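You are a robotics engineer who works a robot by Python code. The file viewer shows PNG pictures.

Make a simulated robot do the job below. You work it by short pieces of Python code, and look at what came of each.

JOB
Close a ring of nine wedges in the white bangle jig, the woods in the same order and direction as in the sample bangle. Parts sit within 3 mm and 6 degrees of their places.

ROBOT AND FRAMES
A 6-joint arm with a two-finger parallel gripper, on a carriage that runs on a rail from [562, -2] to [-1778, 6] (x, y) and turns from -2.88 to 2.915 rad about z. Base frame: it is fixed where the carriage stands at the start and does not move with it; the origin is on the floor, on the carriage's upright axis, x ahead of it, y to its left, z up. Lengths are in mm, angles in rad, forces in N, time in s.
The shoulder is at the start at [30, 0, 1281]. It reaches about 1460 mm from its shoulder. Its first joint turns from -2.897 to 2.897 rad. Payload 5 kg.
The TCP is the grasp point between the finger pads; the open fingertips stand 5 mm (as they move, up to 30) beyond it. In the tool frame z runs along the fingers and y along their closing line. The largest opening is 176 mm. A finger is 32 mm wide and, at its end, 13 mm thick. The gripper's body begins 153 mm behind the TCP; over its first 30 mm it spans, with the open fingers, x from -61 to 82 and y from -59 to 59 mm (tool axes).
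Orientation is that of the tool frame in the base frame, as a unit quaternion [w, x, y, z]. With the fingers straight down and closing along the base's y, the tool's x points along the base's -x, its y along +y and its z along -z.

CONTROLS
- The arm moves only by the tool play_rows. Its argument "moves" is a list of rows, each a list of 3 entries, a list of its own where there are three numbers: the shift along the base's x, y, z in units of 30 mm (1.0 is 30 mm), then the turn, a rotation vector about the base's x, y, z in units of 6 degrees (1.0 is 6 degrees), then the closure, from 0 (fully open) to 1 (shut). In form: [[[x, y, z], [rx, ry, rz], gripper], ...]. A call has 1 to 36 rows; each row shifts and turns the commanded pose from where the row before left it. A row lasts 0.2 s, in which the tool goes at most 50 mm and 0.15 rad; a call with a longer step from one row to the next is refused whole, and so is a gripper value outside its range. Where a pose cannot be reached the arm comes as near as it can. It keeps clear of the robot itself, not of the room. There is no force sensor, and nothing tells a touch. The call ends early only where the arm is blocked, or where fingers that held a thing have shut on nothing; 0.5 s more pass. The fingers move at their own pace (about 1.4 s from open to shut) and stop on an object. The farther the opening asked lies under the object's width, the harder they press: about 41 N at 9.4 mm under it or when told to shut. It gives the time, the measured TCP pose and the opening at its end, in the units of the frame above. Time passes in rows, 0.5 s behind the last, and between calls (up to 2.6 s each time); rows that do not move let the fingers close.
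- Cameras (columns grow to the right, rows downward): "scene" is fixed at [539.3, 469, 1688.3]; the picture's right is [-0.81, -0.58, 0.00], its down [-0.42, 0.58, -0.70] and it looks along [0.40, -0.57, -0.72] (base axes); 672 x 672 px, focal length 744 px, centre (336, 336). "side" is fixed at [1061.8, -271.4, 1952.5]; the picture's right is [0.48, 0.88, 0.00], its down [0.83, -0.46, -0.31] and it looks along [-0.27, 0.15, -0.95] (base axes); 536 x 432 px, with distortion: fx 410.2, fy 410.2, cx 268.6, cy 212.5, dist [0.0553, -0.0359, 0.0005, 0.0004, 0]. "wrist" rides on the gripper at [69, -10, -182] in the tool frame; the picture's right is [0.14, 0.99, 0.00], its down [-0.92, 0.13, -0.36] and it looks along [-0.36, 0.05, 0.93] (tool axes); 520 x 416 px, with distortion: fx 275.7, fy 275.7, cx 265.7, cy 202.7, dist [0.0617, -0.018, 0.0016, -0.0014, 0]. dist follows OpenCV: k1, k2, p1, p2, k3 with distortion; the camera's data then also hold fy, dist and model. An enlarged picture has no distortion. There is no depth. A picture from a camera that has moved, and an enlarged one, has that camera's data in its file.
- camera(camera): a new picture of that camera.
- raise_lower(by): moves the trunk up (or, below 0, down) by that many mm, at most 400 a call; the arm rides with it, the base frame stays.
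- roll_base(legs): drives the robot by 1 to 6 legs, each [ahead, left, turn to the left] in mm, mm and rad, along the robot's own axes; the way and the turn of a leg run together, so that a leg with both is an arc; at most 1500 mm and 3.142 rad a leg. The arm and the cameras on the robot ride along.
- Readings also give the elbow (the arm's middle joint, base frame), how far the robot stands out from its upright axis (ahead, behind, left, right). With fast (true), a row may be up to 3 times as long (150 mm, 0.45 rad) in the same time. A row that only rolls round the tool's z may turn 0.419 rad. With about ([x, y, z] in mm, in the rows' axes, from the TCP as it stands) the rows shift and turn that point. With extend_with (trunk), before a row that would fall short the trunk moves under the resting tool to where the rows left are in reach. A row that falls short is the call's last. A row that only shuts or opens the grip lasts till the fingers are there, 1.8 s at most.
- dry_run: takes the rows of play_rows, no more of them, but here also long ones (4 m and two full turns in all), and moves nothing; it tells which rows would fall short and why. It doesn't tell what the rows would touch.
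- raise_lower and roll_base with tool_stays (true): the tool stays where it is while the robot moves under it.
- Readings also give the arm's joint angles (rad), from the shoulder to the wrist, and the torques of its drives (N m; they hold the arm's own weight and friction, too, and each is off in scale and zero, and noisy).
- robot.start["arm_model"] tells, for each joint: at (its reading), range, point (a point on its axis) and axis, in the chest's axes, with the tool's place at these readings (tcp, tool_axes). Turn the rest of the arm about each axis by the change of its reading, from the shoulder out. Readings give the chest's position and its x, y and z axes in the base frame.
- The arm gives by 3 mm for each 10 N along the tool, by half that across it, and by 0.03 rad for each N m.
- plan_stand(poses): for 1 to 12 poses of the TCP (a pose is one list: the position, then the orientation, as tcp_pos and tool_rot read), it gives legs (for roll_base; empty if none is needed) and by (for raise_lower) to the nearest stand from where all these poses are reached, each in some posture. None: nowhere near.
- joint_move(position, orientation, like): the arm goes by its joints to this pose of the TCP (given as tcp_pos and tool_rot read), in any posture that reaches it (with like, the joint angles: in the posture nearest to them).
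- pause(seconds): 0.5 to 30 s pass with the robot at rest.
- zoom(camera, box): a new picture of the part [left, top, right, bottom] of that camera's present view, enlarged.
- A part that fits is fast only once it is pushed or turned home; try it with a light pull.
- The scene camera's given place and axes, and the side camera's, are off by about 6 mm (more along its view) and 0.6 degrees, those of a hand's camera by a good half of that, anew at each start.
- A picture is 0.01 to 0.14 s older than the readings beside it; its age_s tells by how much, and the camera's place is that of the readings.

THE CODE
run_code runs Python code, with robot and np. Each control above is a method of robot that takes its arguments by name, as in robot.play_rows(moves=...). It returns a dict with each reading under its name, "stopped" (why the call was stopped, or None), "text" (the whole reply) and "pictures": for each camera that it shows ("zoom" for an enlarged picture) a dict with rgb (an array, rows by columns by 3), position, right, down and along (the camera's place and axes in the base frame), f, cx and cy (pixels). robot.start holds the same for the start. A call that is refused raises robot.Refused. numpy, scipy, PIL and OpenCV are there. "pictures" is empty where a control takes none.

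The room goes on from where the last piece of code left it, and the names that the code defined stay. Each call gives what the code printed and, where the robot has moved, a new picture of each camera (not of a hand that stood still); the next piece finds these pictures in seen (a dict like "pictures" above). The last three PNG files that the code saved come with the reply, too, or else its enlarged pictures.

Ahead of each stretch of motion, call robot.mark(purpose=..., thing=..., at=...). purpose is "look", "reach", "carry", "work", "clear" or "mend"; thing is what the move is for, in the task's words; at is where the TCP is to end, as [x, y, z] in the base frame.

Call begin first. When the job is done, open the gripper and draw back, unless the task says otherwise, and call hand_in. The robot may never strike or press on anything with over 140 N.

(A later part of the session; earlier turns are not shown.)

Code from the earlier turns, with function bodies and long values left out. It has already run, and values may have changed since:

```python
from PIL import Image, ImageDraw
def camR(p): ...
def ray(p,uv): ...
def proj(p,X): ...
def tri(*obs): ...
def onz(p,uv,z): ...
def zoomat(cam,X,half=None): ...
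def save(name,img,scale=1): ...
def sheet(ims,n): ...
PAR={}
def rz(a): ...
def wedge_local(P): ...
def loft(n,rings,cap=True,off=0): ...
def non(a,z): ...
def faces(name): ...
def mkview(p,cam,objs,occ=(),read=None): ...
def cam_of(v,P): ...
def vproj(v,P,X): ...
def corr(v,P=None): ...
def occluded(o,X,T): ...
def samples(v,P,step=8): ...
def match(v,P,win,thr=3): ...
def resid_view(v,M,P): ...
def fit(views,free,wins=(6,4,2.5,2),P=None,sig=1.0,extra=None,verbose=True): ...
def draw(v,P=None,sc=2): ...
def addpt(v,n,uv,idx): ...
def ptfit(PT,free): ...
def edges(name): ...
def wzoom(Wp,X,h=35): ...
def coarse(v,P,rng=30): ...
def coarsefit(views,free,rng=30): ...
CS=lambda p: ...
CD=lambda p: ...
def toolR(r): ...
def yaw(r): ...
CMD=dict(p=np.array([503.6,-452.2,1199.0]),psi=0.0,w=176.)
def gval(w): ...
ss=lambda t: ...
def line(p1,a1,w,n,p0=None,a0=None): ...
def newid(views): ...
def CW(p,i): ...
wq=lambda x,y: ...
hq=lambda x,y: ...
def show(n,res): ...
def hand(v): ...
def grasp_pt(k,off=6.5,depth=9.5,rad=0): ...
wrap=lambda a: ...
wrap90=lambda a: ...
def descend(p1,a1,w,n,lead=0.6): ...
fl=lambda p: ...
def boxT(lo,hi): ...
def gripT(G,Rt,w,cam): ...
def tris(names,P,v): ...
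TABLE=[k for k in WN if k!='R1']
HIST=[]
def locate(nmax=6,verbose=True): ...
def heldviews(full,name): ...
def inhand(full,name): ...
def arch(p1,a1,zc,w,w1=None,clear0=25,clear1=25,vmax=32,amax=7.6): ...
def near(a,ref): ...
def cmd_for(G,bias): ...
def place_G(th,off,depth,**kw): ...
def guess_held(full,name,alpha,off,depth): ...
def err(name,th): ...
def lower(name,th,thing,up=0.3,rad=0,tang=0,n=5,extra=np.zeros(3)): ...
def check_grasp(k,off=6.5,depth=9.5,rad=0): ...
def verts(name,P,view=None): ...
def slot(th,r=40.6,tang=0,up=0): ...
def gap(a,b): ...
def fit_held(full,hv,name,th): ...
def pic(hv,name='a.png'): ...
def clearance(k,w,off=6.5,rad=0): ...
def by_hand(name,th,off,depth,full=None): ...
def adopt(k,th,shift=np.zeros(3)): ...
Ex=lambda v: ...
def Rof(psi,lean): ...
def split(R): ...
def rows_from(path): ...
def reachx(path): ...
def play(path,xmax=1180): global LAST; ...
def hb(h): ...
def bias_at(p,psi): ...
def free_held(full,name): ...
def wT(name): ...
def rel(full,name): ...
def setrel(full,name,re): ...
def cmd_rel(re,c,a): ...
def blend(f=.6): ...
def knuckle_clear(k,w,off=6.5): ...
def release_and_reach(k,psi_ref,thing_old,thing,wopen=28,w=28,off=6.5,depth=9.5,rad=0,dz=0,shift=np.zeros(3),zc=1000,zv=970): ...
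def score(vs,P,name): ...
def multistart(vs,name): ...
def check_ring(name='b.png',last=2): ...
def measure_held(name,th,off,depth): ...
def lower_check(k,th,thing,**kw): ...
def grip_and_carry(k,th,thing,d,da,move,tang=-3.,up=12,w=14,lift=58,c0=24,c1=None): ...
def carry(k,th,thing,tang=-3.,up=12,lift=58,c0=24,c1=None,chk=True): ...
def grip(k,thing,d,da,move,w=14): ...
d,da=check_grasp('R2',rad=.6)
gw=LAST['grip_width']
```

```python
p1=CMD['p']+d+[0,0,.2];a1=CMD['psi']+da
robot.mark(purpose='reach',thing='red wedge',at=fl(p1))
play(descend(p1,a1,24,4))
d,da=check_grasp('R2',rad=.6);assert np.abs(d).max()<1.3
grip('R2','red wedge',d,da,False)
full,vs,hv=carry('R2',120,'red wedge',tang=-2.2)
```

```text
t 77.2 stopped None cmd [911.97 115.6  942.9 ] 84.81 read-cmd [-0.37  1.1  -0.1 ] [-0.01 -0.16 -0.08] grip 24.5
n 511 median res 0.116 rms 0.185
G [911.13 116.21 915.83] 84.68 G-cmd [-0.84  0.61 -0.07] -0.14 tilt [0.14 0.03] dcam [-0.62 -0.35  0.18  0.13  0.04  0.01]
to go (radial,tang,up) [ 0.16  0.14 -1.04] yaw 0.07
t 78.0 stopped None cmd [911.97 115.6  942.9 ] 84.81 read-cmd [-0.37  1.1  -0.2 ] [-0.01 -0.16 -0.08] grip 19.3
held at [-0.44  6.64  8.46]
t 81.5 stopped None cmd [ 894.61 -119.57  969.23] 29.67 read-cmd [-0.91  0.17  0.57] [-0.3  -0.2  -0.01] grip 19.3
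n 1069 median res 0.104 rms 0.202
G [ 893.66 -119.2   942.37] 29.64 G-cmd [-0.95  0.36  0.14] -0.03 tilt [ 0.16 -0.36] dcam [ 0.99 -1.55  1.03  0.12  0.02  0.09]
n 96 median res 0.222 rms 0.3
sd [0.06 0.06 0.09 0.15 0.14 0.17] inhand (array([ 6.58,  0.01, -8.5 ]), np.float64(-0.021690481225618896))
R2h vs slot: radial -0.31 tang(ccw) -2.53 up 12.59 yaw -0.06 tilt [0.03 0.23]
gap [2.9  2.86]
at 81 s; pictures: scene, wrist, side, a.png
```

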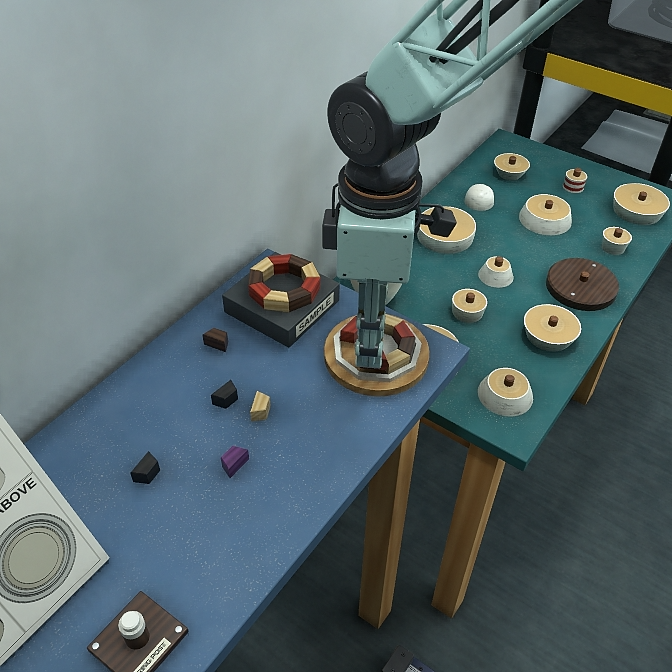

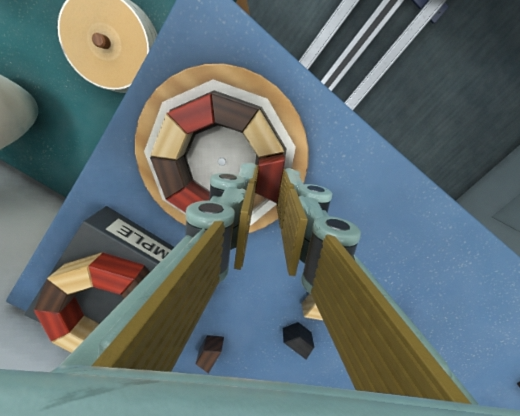

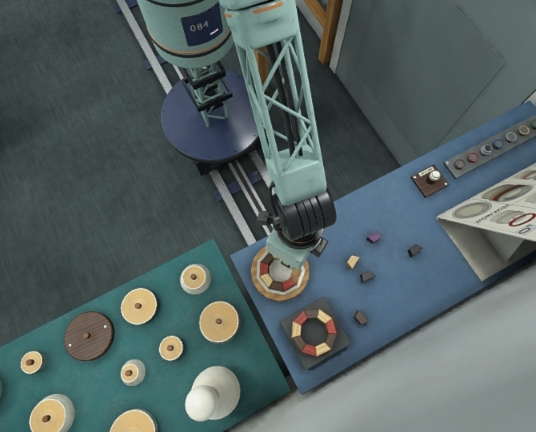

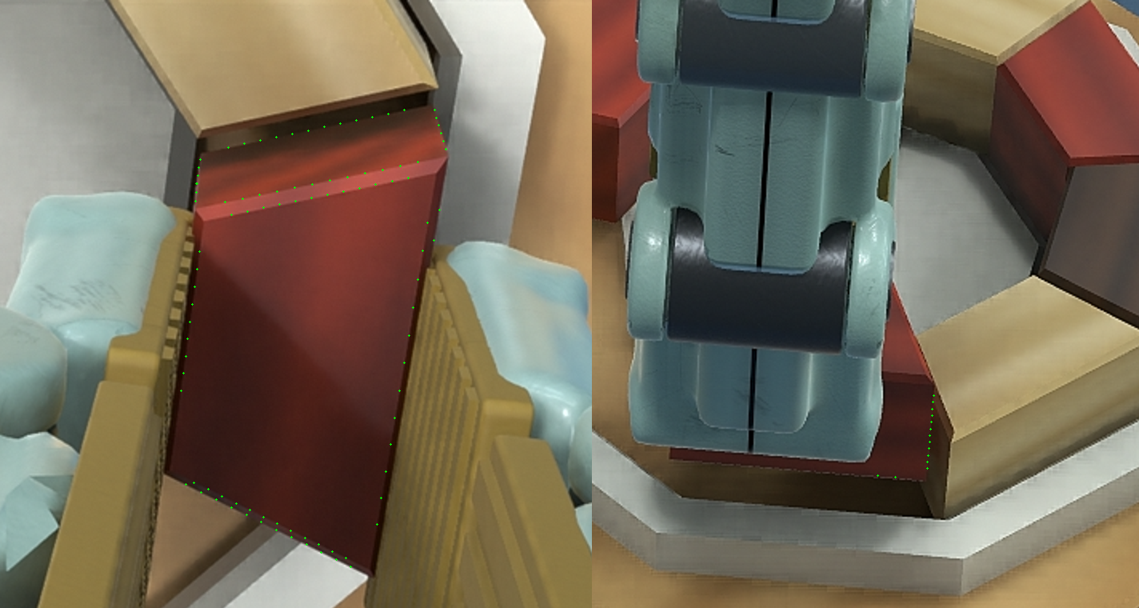

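```python
lower_check('R2',120,'red wedge',tang=.6,rad=-.1,up=.2)
G,ps,Rt=hand(HIST[-1]['full']);T0=G-27*Rt[:,2];X=T0+Rt@[-55,0,-200]
zs=zoomat('scene',X,70);zd=zoomat('side',X,50);ims=[]
for z,C in((zs,CS),(zd,CD)):
    im=Image.fromarray(z['rgb']);dr=ImageDraw.Draw(im);c=C(z)
    for xx,col in((-61,(0,255,0)),(-76,(255,0,0))):
        U=proj(c,np.array([[xx,-15,-170],[xx,15,-170],[xx,15,-215],[xx,-15,-215],[xx,-15,-170]])@Rt.T+T0);dr.line([tuple(u) for u in U],fill=col)
    ims.append(np.array(im.resize((int(im.width*672/im.height),672))))
save('b.png',np.hstack(ims))
```

```text
blend [ 0.2  -0.06  0.35]
t 82.9 stopped None cmd [ 891.98 -121.    957.19] 29.73 read-cmd [1.32 0.4  0.91] [-0.3  -0.2  -0.07] grip 19.3
[0.81, -74.14, 0.34, -14.07, -0.49, -0.12, 0.31]
n 987 median res 0.139 rms 0.403
G [ 891.34 -120.72  930.09] 29.58 G-cmd [-0.64  0.28 -0.1 ] -0.15 tilt [ 0.04 -0.35] dcam [ 0.33 -0.58 -0.55 -0.04 -0.   -0.06]
R2h vs slot: radial -0.45 tang(ccw) 0.25 up 0.32 yaw -0.11 tilt [0.13 0.16]
gap [0.25 0.19]
at 83 s; pictures: scene, wrist, side, a.png, b.png
```

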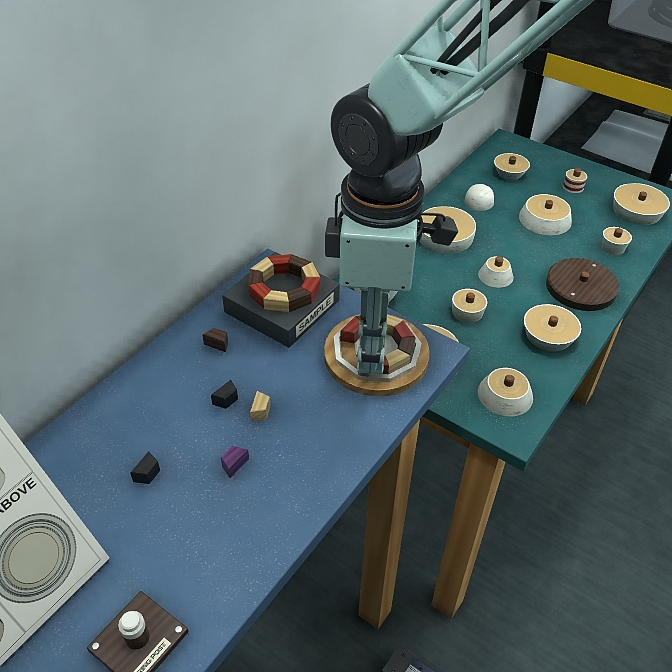

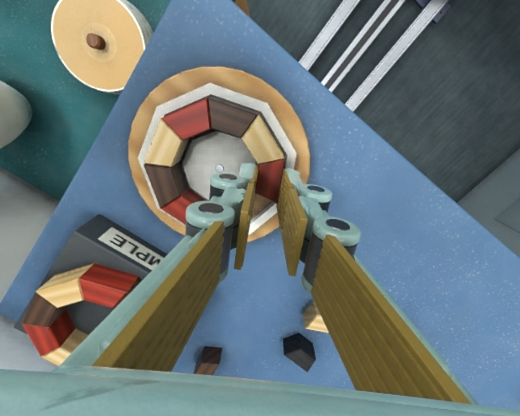

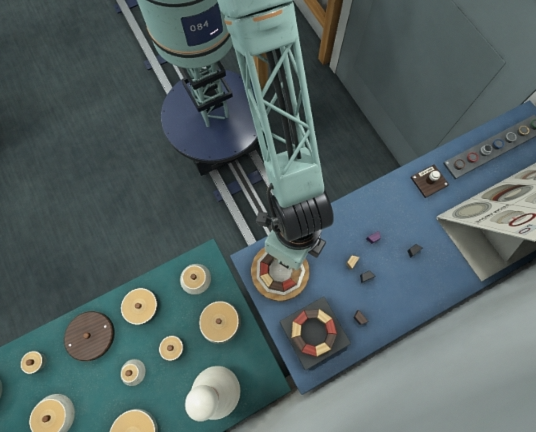

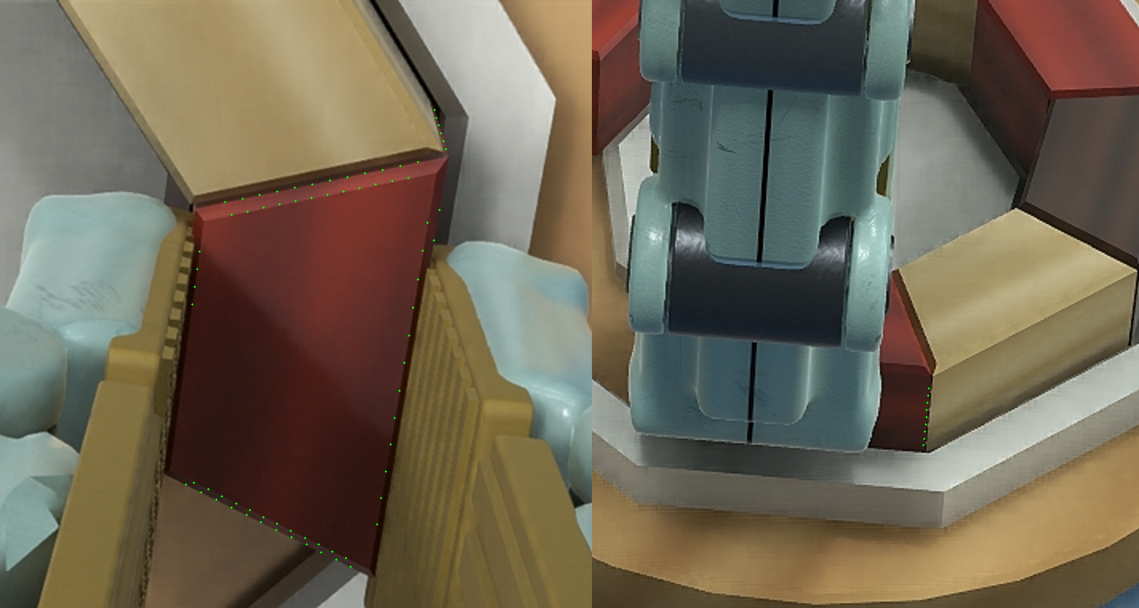

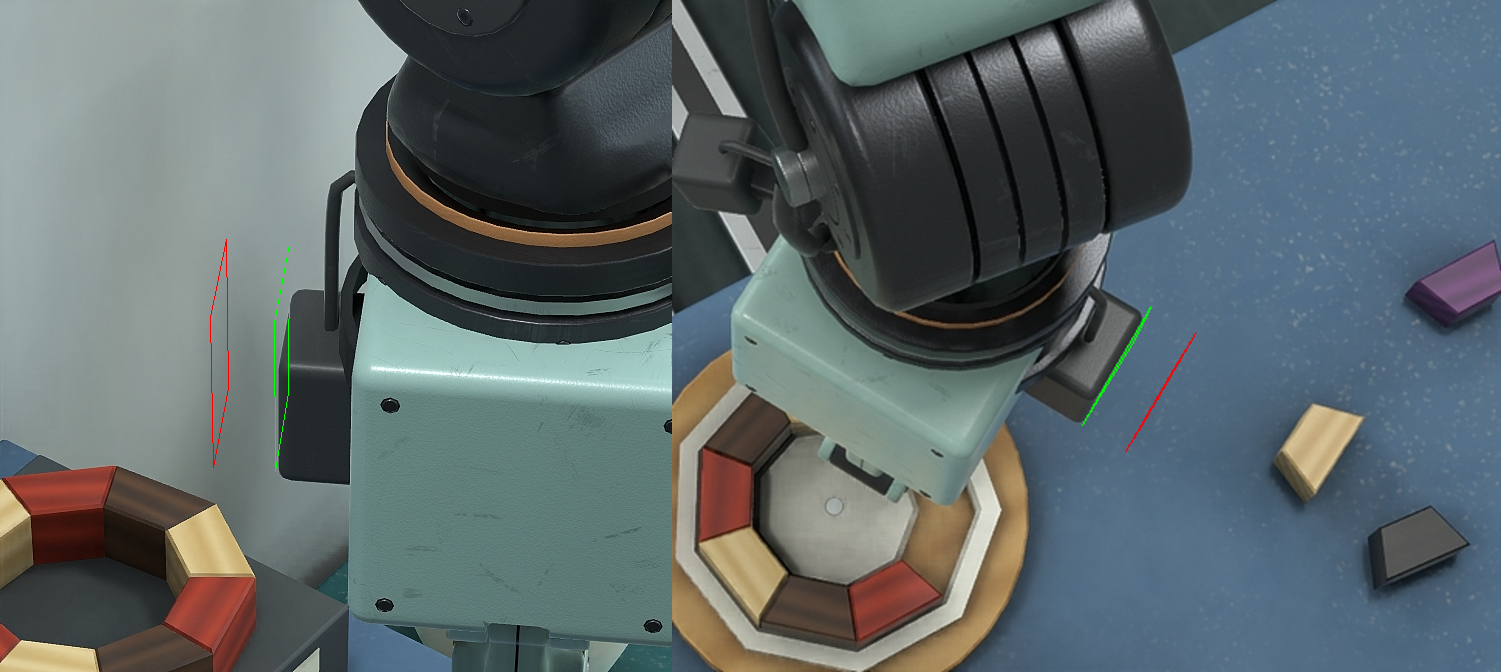

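```python
HULL=np.array([[x,y,z] for x in(-43,43) for y in(-60,60) for z in(-153,-250)]+[[x,y,z] for x in(-62,105) for y in(-18,18) for z in(-165,-235)]+[[x,y,z] for x in(-22,22) for y in(-44,44) for z in(-15,-75)])
Gt=grasp_pt('B2');a1=near(PAR['B2'][2]+90,10);p1=cmd_for(Gt,bias_at(Gt+[0,0,27],a1));m=reachx(arch(p1,a1,1005,28,28,clear0=20,clear1=38)).max(0);print(m);assert m[0]<1175
r=release_and_reach('B2',10,'red wedge','brown wedge',wopen=28,w=28,zc=1005,zv=980)
adopt('R2',120)
d,da=check_grasp('B2');check_ring(last=2);
```

```text
[1172.38   24.18]
t 83.6 stopped None cmd [ 891.98 -121.    957.19] 29.73 read-cmd [1.02 0.7  1.11] [ 0.08  0.14 -0.07] grip 28.3
t 87.3 stopped None cmd [1108.12  -42.75  942.45] 10.69 read-cmd [-0.62  0.55  1.35] [-0.01  0.11 -0.02] grip 28.3
n 363 median res 0.13 rms 0.192
G [1107.62  -42.05  915.79] 10.67 G-cmd [-0.5   0.7   0.33] -0.02 tilt [-0.03 -0.04] dcam [-0.33 -0.02  0.16  0.12  0.08  0.07]
to go (radial,tang,up) [-0.48  0.54 -1.  ] yaw 0.02
n 1352 median res 0.08 rms 0.162
jig moved [-0.    0.01  0.02]
R1j 0 rad,tang,up [ 0.37 -0.31  0.07] yaw -0.15 tilt [-0.03 -0.05] gap 
B3j -40 rad,tang,up [0.24 0.2  0.08] yaw -0.12 tilt [-0.12  0.05] gap [0.16 0.15]
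M1j -80 rad,tang,up [ 0.06 -0.29  0.04] yaw -0.18 tilt [ 0.1  -0.06] gap [1.02 0.98]
R3j -120 rad,tang,up [-0.18  0.08  0.06] yaw -0.08 tilt [-0.19  0.22] gap [0.03 0.05]
B1j -160 rad,tang,up [0.18 0.51 0.07] yaw 0.36 tilt [-0.07  0.  ] gap [-0.08  0.06]
M3j 160 rad,tang,up [-0.43  0.58  0.06] yaw -0.03 tilt [ 0.05 -0.01] gap [0.39 0.23]
R2j 120 rad,tang,up [0.11 0.45 0.03] yaw -0.12 tilt [-0.11 -0.21] gap [0.49 0.44]
at 87 s; pictures: scene, wrist, side, b.png
```

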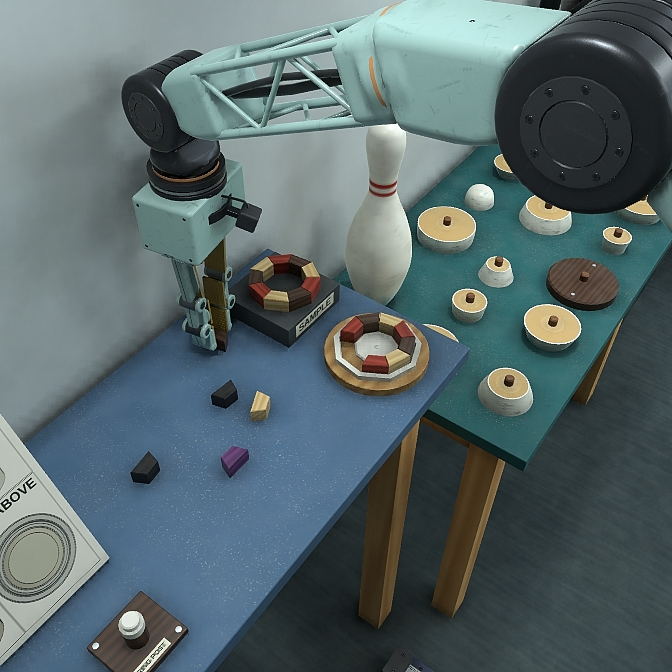

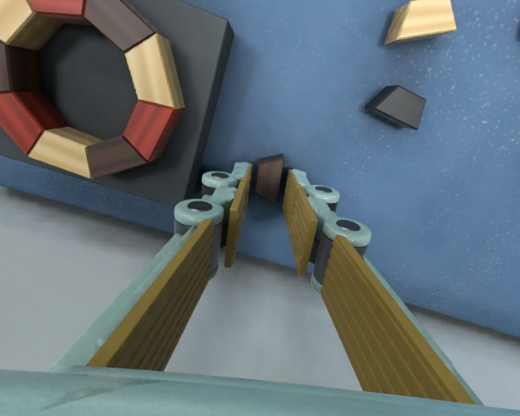

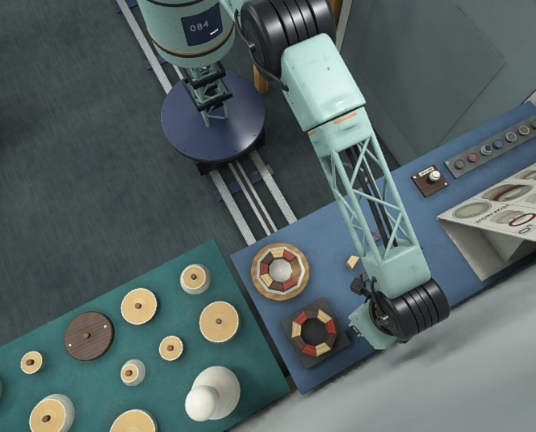

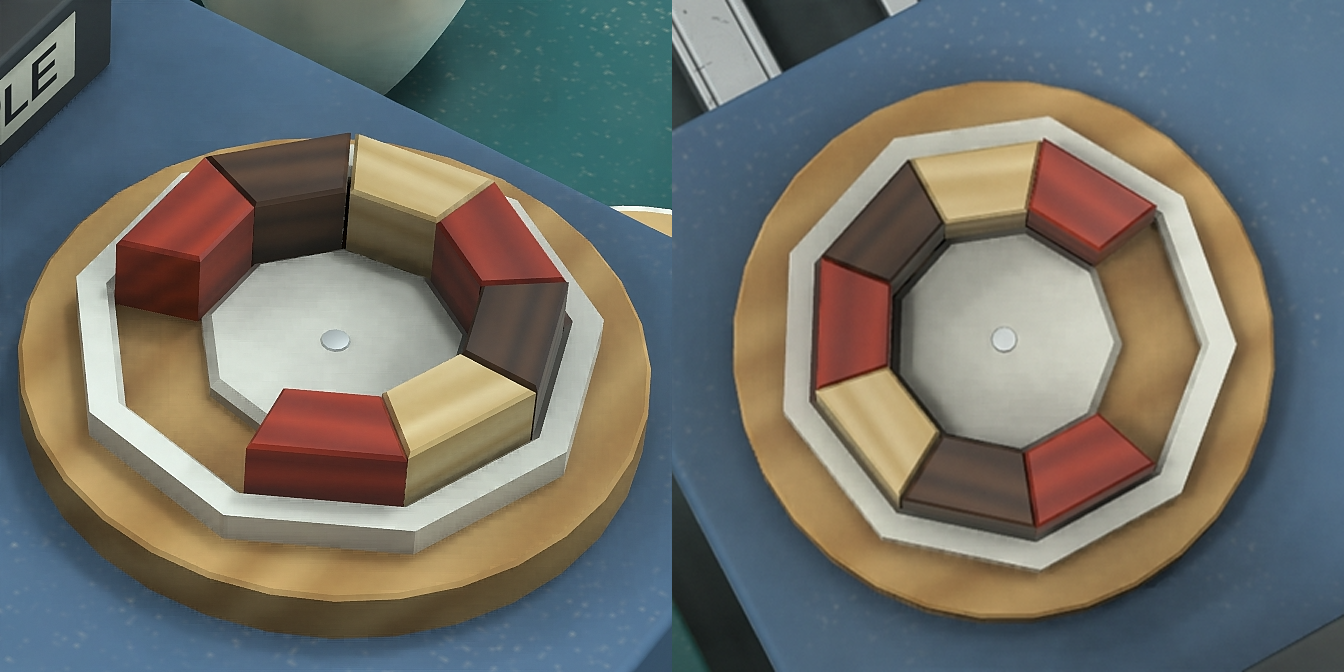

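```python
grip('B2','brown wedge',d,da,False)
full,vs,hv=carry('B2',80,'brown wedge',tang=-1.6,c0=30)
```

```text
t 88.0 stopped None cmd [1108.12  -42.75  942.45] 10.69 read-cmd [-0.62  0.45  1.15] [-0.01  0.11 -0.02] grip 19.2
held at [-0.48  7.04  8.5 ]
t 91.3 stopped None cmd [ 922.53 -120.67  969.08] -10.33 read-cmd [-0.43 -0.83 -0.48] [0.13 0.22 0.23] grip 19.2
n 1357 median res 0.121 rms 0.222
G [ 921.04 -120.8   941.07] -10.12 G-cmd [-1.49 -0.13 -1.01] 0.21 tilt [-0.24 -0.  ] dcam [-0.22 -0.57  0.68 -0.04  0.06  0.08]
n 131 median res 0.147 rms 0.24
sd [0.05 0.06 0.09 0.1  0.14 0.15] inhand (array([ 6.64,  0.  , -8.84]), np.float64(-0.021964495389511285))
B2h vs slot: radial -0.55 tang(ccw) -1.63 up 11.64 yaw 0.19 tilt [0.2  0.04]
gap [2.16 2.25]
at 91 s; pictures: scene, wrist, side, a.png
```

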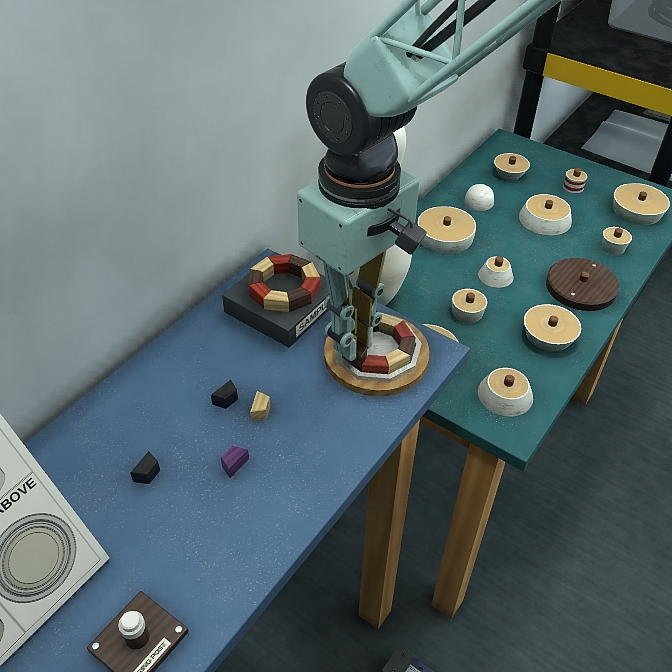

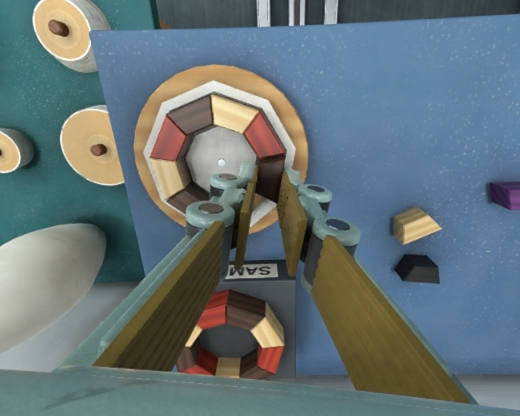

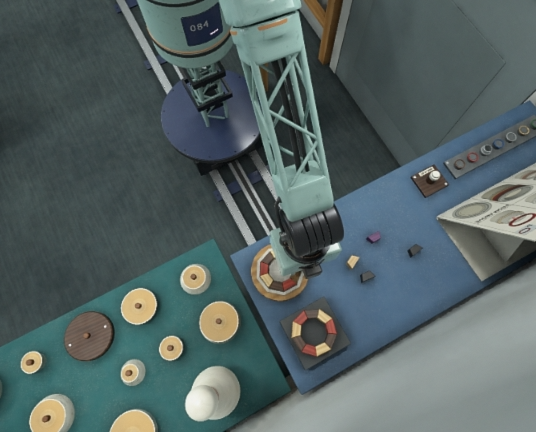

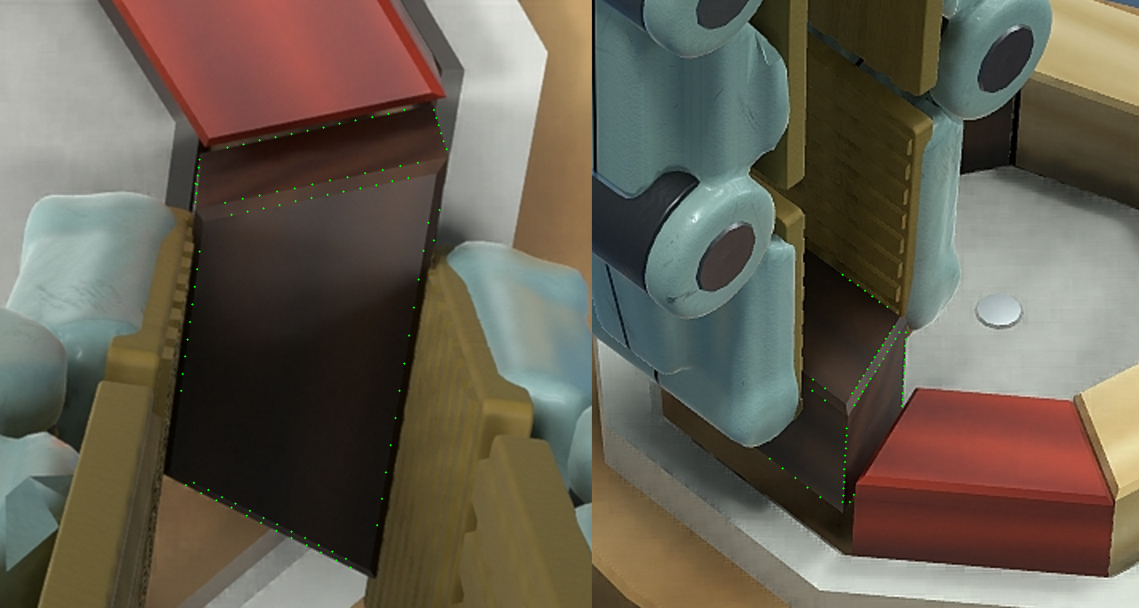

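```python
lower_check('B2',80,'brown wedge',tang=.8,rad=0,up=.2)
c,a=slot(40);PAR['Xj']=np.array([c[0],c[1],a]);print('room for last',gap('B2h','Xj'),gap('Xj','R1j'))
print(clearance('M2',28,off=0))
```

```text
blend [-0.23 -0.25 -0.35]
t 92.5 stopped None cmd [ 920.01 -119.93  957.29] -10.52 read-cmd [-1.31  0.53  0.01] [ 0.12  0.1  -0.15] grip 19.2
[-0.2, -75.91, 0.02, -14.85, -0.53, -0.33, 0.29]
n 1193 median res 0.111 rms 0.201
G [ 919.17 -119.91  930.15] -10.61 G-cmd [-0.84  0.02 -0.14] -0.09 tilt [-0.18  0.01] dcam [-0.04  0.54  1.43  0.02  0.09  0.02]
B2h vs slot: radial 0.04 tang(ccw) 0.36 up 0.72 yaw -0.30 tilt [0.13 0.02]
gap [0.62 0.55]
room for last [0.71 0.81] [0.9  0.83]
[('K1', 8.7), ('P', 56.8)]
at 92 s; pictures: scene, wrist, side, a.png
```

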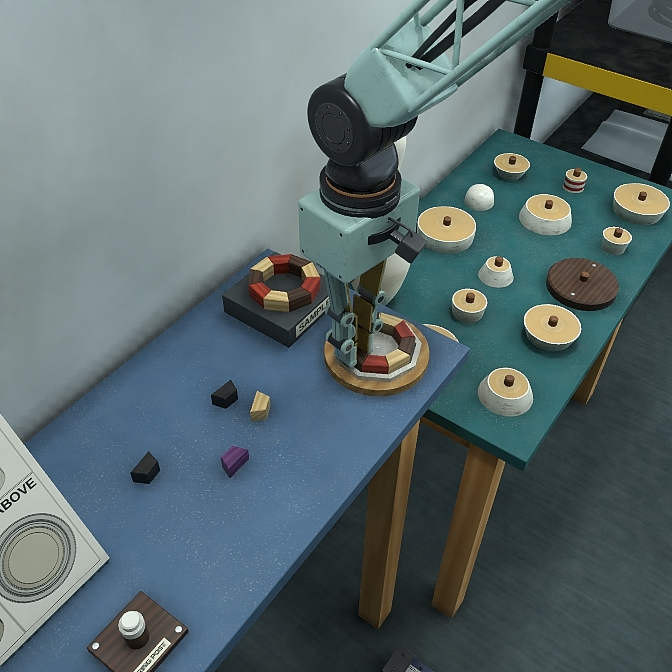

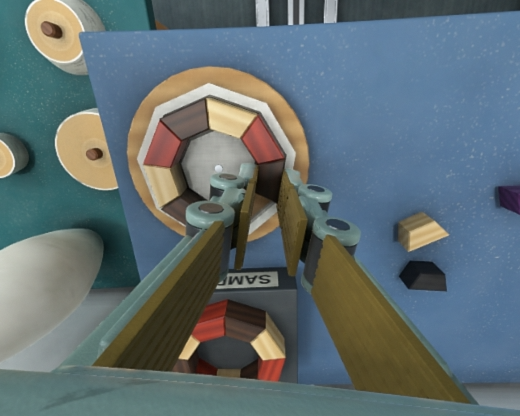

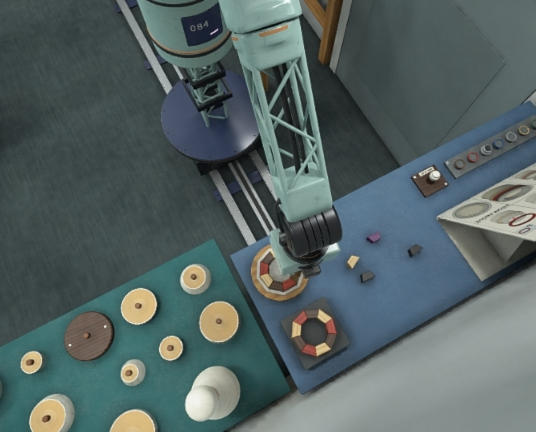

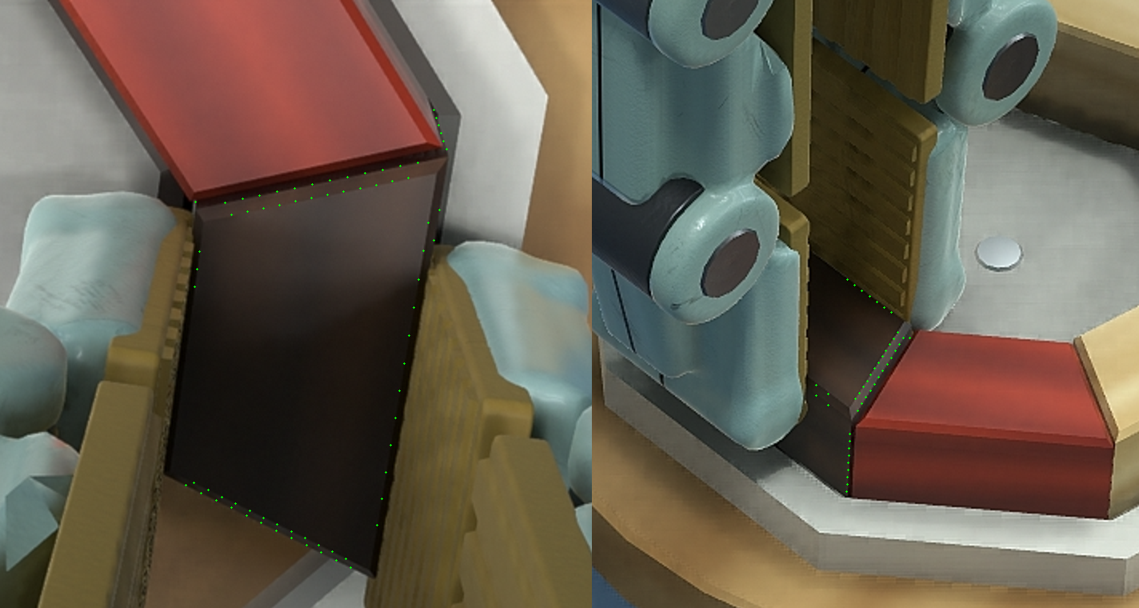

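```python
r=release_and_reach('M2',-64,'brown wedge','pale wedge',wopen=27,w=27,off=0,depth=5.2)
adopt('B2',80)
d,da=check_grasp('M2',off=0,depth=5.2);check_ring(last=2);print('room for last',gap('B2j','Xj'),gap('Xj','R1j'))
```

```text
t 93.0 stopped None cmd [ 920.01 -119.93  957.29] -10.52 read-cmd [-1.41  0.63  0.31] [ 0.11 -0.01 -0.15] grip 27.4
t 96.4 stopped None cmd [973.41  14.72 946.5 ] -63.97 read-cmd [-0.11  0.88  1.1 ] [ 0.06  0.1  -0.04] grip 27.4
n 625 median res 0.109 rms 0.225
G [972.32  15.45 919.45] -64.06 G-cmd [-1.09  0.73 -0.06] -0.09 tilt [-0.03 -0.  ] dcam [ 0.48  1.32  1.51  0.03  0.09 -0.03]
to go (radial,tang,up) [-0.13 -0.72 -0.36] yaw 0.09
n 1418 median res 0.085 rms 0.163
jig moved [-0.    0.    0.02]
R1j 0 rad,tang,up [ 0.37 -0.32  0.07] yaw -0.14 tilt [-0.07 -0.11] gap 
B3j -40 rad,tang,up [0.24 0.21 0.08] yaw -0.11 tilt [-0.12  0.05] gap [0.15 0.15]
M1j -80 rad,tang,up [ 0.06 -0.29  0.03] yaw -0.19 tilt [ 0.08 -0.07] gap [1.03 0.99]
R3j -120 rad,tang,up [-0.17  0.09  0.1 ] yaw -0.09 tilt [-0.1   0.04] gap [0.02 0.04]
B1j -160 rad,tang,up [0.18 0.52 0.08] yaw 0.36 tilt [-0.09 -0.07] gap [-0.08  0.07]
M3j 160 rad,tang,up [-0.43  0.58  0.05] yaw -0.06 tilt [ 0.02 -0.04] gap [0.4  0.24]
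R2j 120 rad,tang,up [0.12 0.43 0.04] yaw -0.16 tilt [-0.08 -0.2 ] gap [0.5  0.45]
B2j 80 rad,tang,up [-0.02  0.24  0.04] yaw -0.36 tilt [-0.05 -0.19] gap [0.71 0.62]
room for last [0.57 0.68] [0.9  0.84]
at 96 s; pictures: scene, wrist, side, b.png
```

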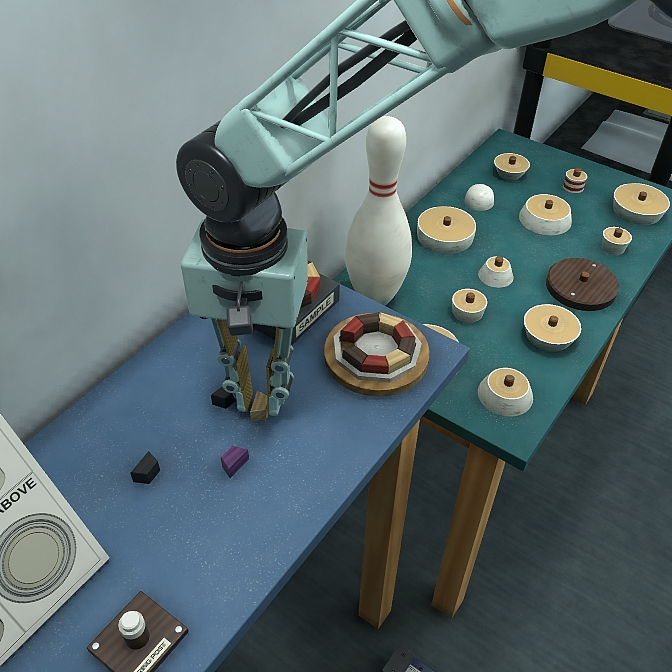

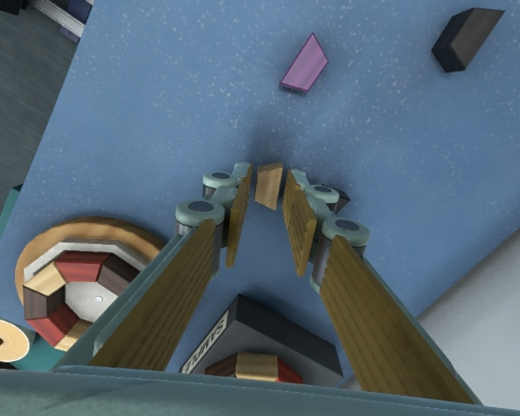

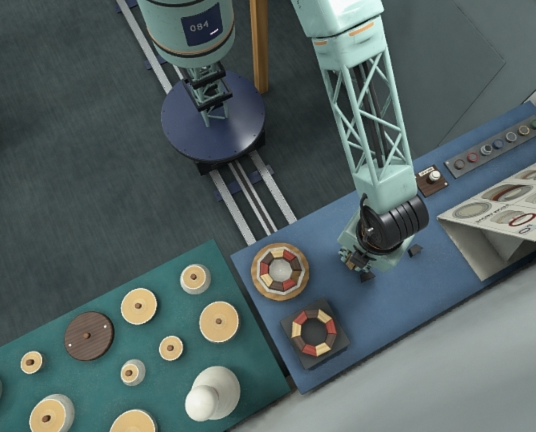

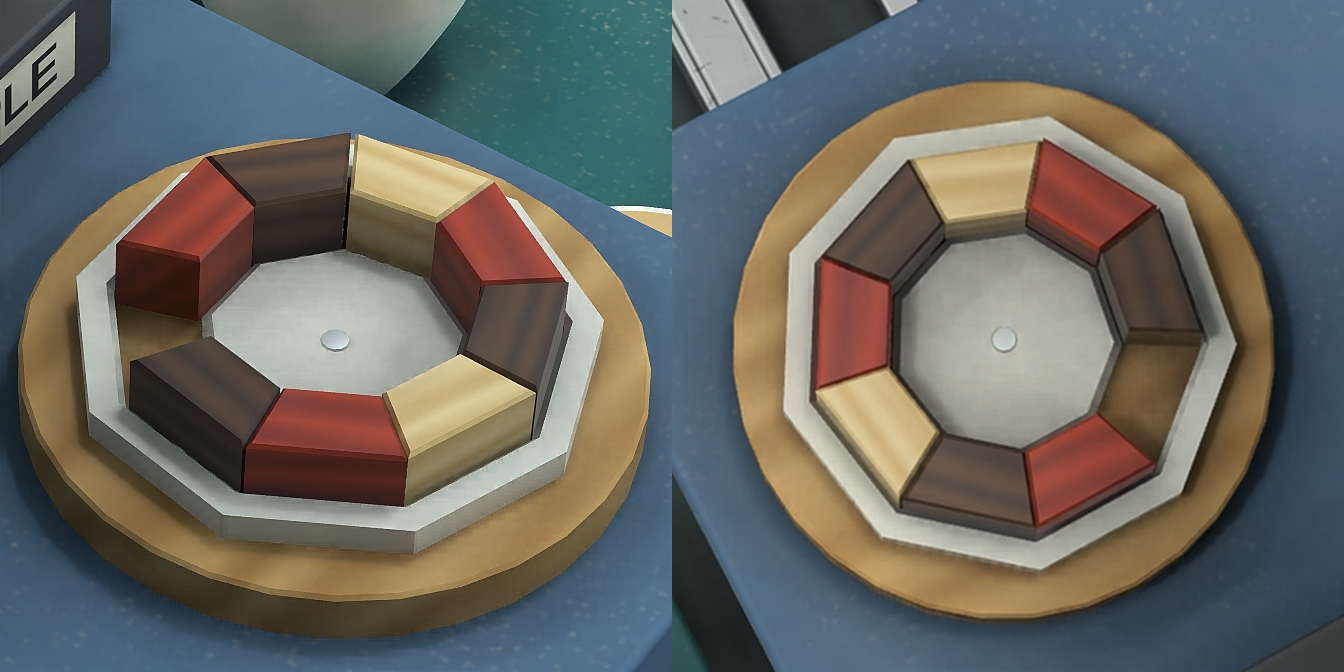

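```python
grip('M2','pale wedge',d,da,False,w=14.5)
full,vs=locate();PAR['M2h']=np.r_[PAR['M2'],PAR['zt'],0,0];free_held(full,'M2h');assert np.abs(PAR['M2h'][4:]).max()<1.5
G=HIST[-1]['G'];l=rz(PAR['M2'][2]).T@(verts('M2',PAR)[8:].mean(0)-G);off,depth=l[1],l[2]+.1;print(l)
Gt,al=place_G(40,off,depth,r=45.6,up=12.5,tang=-.15);a1=near(al+90,-50);p1=cmd_for(Gt,bias_at(Gt+[0,0,27],a1))
robot.mark(purpose='carry',thing='pale wedge',at=fl(cmd_for(place_G(40,off,depth,up=5.5)[0],bias_at(Gt,a1))))
play(arch(p1,a1,CMD['p'][2]+56,14.5,clear0=26,clear1=15))
full,vs,hv=measure_held('M2h',40,off,depth);print(gap('M2h','R1j'))
```

```text
t 97.2 stopped None cmd [973.41  14.72 946.5 ] -63.97 read-cmd [-0.21  0.98  0.8 ] [ 0.06  0.1  -0.04] grip 19.3
n 642 median res 0.114 rms 0.22
G [972.12  15.47 919.17] -64.06 G-cmd [-1.29  0.75 -0.33] -0.09 tilt [0.03 0.  ] dcam [ 0.38  1.25  1.5   0.04  0.07 -0.03]
n 152 median res 0.139 rms 0.31
[972.44  14.73  25.55 903.32  -0.2    0.05] sd [0.09 0.07 0.16 0.11 0.17 0.28] inhand (array([-0.73, -0.01, -5.28]), np.float64(-0.3852877366819598))
[ 0.05 -0.83  5.12]
t 99.9 stopped None cmd [ 941.52 -129.27  972.97] -50.33 read-cmd [-1.22  0.47  1.53] [-0.41 -0.06 -0.24] grip 19.3
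n 1180 median res 0.105 rms 0.169
G [ 940.21 -129.14  946.44] -50.53 G-cmd [-1.32  0.13  0.46] -0.2 tilt [-0.07 -0.34] dcam [ 0.48 -1.2   1.77 -0.04  0.05  0.09]
n 128 median res 0.32 rms 0.697
sd [0.05 0.07 0.09 0.15 0.15 0.16] inhand (array([-0.86,  0.05, -4.89]), np.float64(-0.08682007770346445))
M2h vs slot: radial 4.89 tang(ccw) -0.20 up 13.05 yaw -0.29 tilt [-0.29  0.1 ]
gap [2.48 2.49]
[2.33 2.37]
at 100 s; pictures: scene, wrist, side, a.png
```

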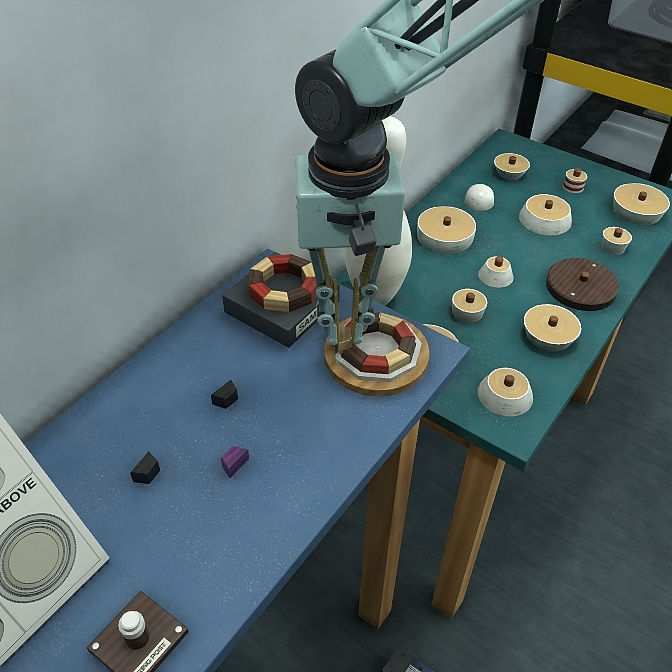

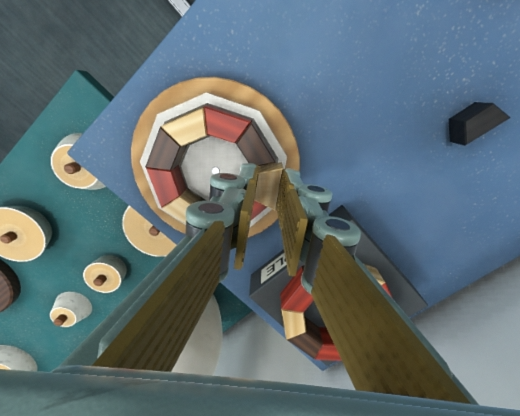

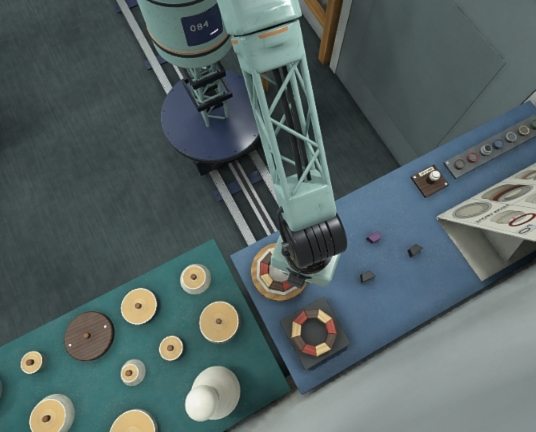

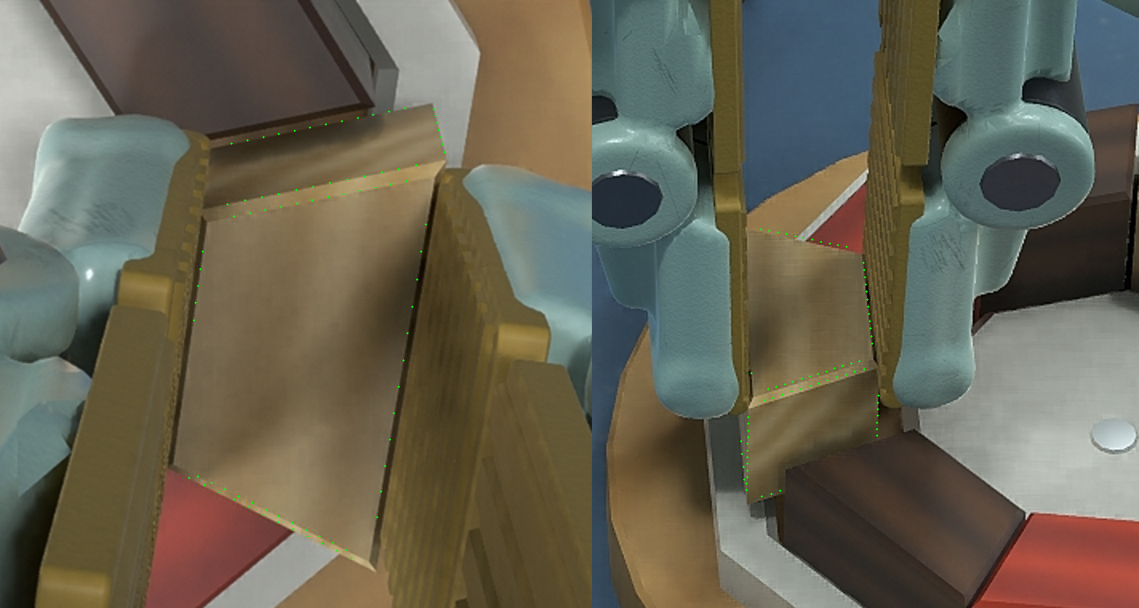

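```python
lower_check('M2',40,'pale wedge',tang=-.15,rad=-.2,up=5.9);print(gap('M2h','R1j'))
```

```text
blend [-0.08 -0.02  0.48]
t 101.1 stopped None cmd [ 937.49 -132.51  966.31] -50.04 read-cmd [-1.09  1.11 -0.71] [-0.36  0.04 -0.12] grip 19.3
[0.46, -77.35, 0.53, -15.49, -0.7, -0.27, 0.38]
n 1135 median res 0.124 rms 0.267
G [ 936.75 -132.37  938.77] -50.02 G-cmd [-0.74  0.13 -0.53] 0.02 tilt [-0.1  -0.35] dcam [ 0.1  -0.37  0.42 -0.02  0.1   0.04]
M2h vs slot: radial 0.17 tang(ccw) -0.48 up 5.38 yaw 0.22 tilt [-0.27  0.13]
gap [1.01 1.2 ]
[0.57 0.43]
at 101 s; pictures: scene, wrist, side, a.png
```

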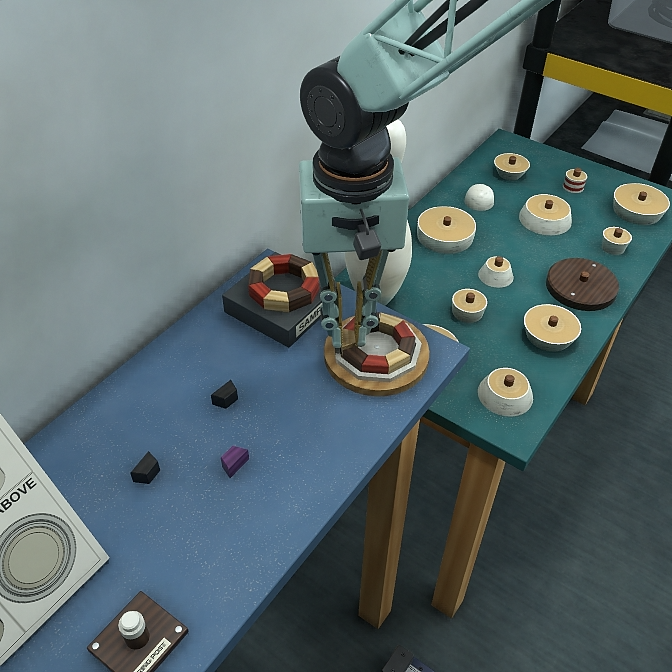

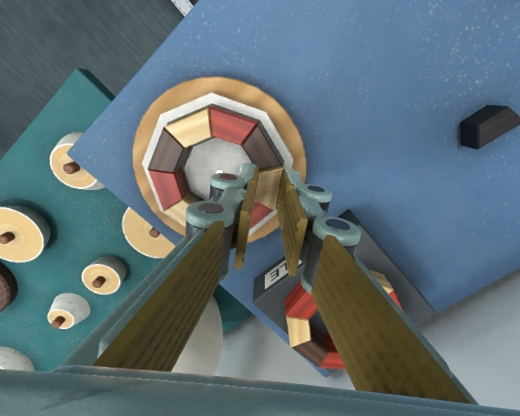

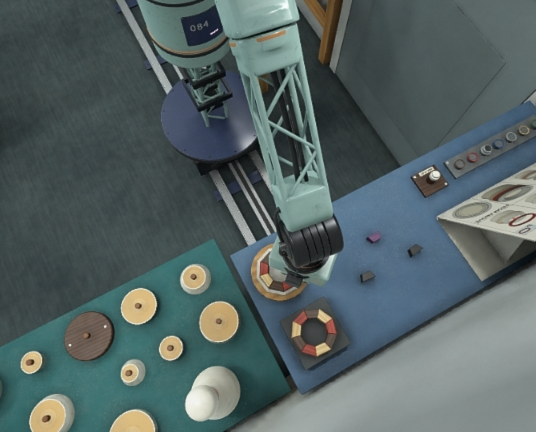

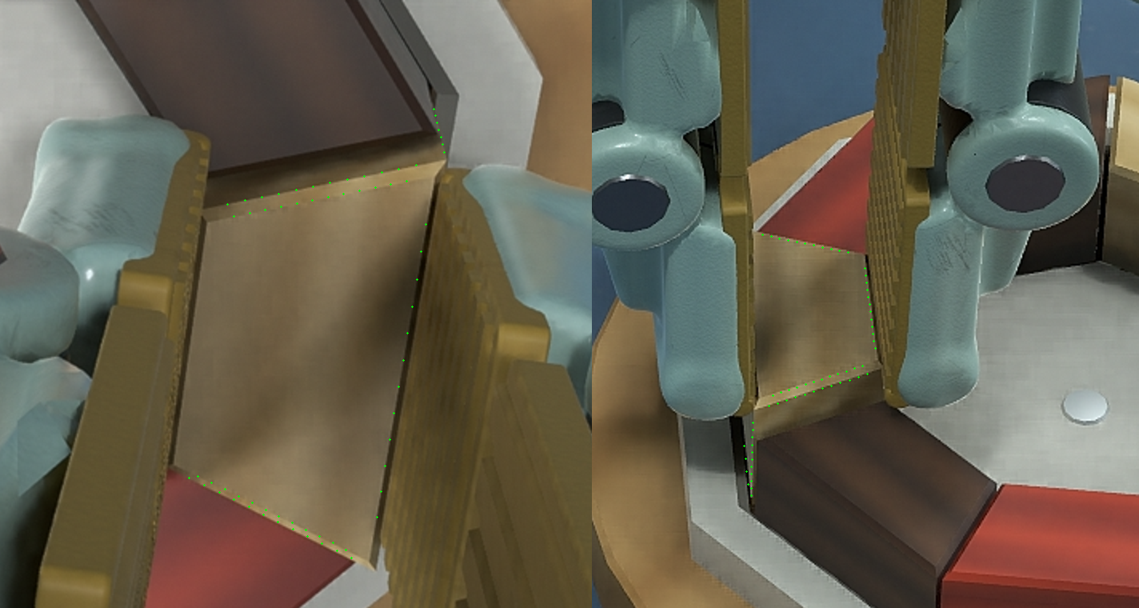

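```python
robot.mark(purpose='clear',thing='pale wedge',at=fl(CMD['p']))
play([(CMD['p'],CMD['psi'],28)])
full,vs=locate();adopt('M2',40);check_ring(last=1);hv=heldviews(full,'M2j');pic(hv)
```

```text
t 101.6 stopped None cmd [ 937.49 -132.51  966.31] -50.04 read-cmd [-1.19  1.21 -0.31] [-0.36  0.04 -0.12] grip 28.4
n 1172 median res 0.12 rms 0.336
G [ 936.71 -132.33  939.1 ] -50.02 G-cmd [-0.78  0.17 -0.2 ] 0.02 tilt [-0.08 -0.35] dcam [ 0.12 -0.29  0.44 -0.02  0.11  0.04]
n 711 median res 0.073 rms 0.148
jig moved [0.   0.   0.02]
R1j 0 rad,tang,up [ 0.37 -0.34 -0.22] yaw -0.20 tilt [0.44 0.05] gap [0.62 0.37]
B3j -40 rad,tang,up [ 0.23  0.24 -0.05] yaw -0.08 tilt [5.58 2.12] gap [0.07 0.09]
M1j -80 rad,tang,up [ 0.07 -0.33  0.03] yaw -0.13 tilt [ 0.11 -0.06] gap [1.09 1.06]
R3j -120 rad,tang,up [-0.17  0.12  0.19] yaw -0.04 tilt [-0.06  0.03] gap [-0.03 -0.02]
B1j -160 rad,tang,up [0.18 0.52 0.68] yaw 0.37 tilt [-0.09  0.08] gap [-0.04  0.09]
M3j 160 rad,tang,up [-0.44  0.58  0.08] yaw -0.04 tilt [ 0.07 -0.04] gap [0.41 0.24]
R2j 120 rad,tang,up [0.1  0.43 2.25] yaw -0.15 tilt [ 0.04 -0.25] gap [0.5  0.44]
B2j 80 rad,tang,up [-0.05  0.21 -0.6 ] yaw -0.29 tilt [-0.03  0.02] gap [0.7  0.64]
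M2j 40 rad,tang,up [-0.49 -0.29  0.22] yaw 0.44 tilt [-0.02  0.  ] gap [0.54 0.79]
at 102 s; pictures: scene, wrist, side, b.png, a.png
```

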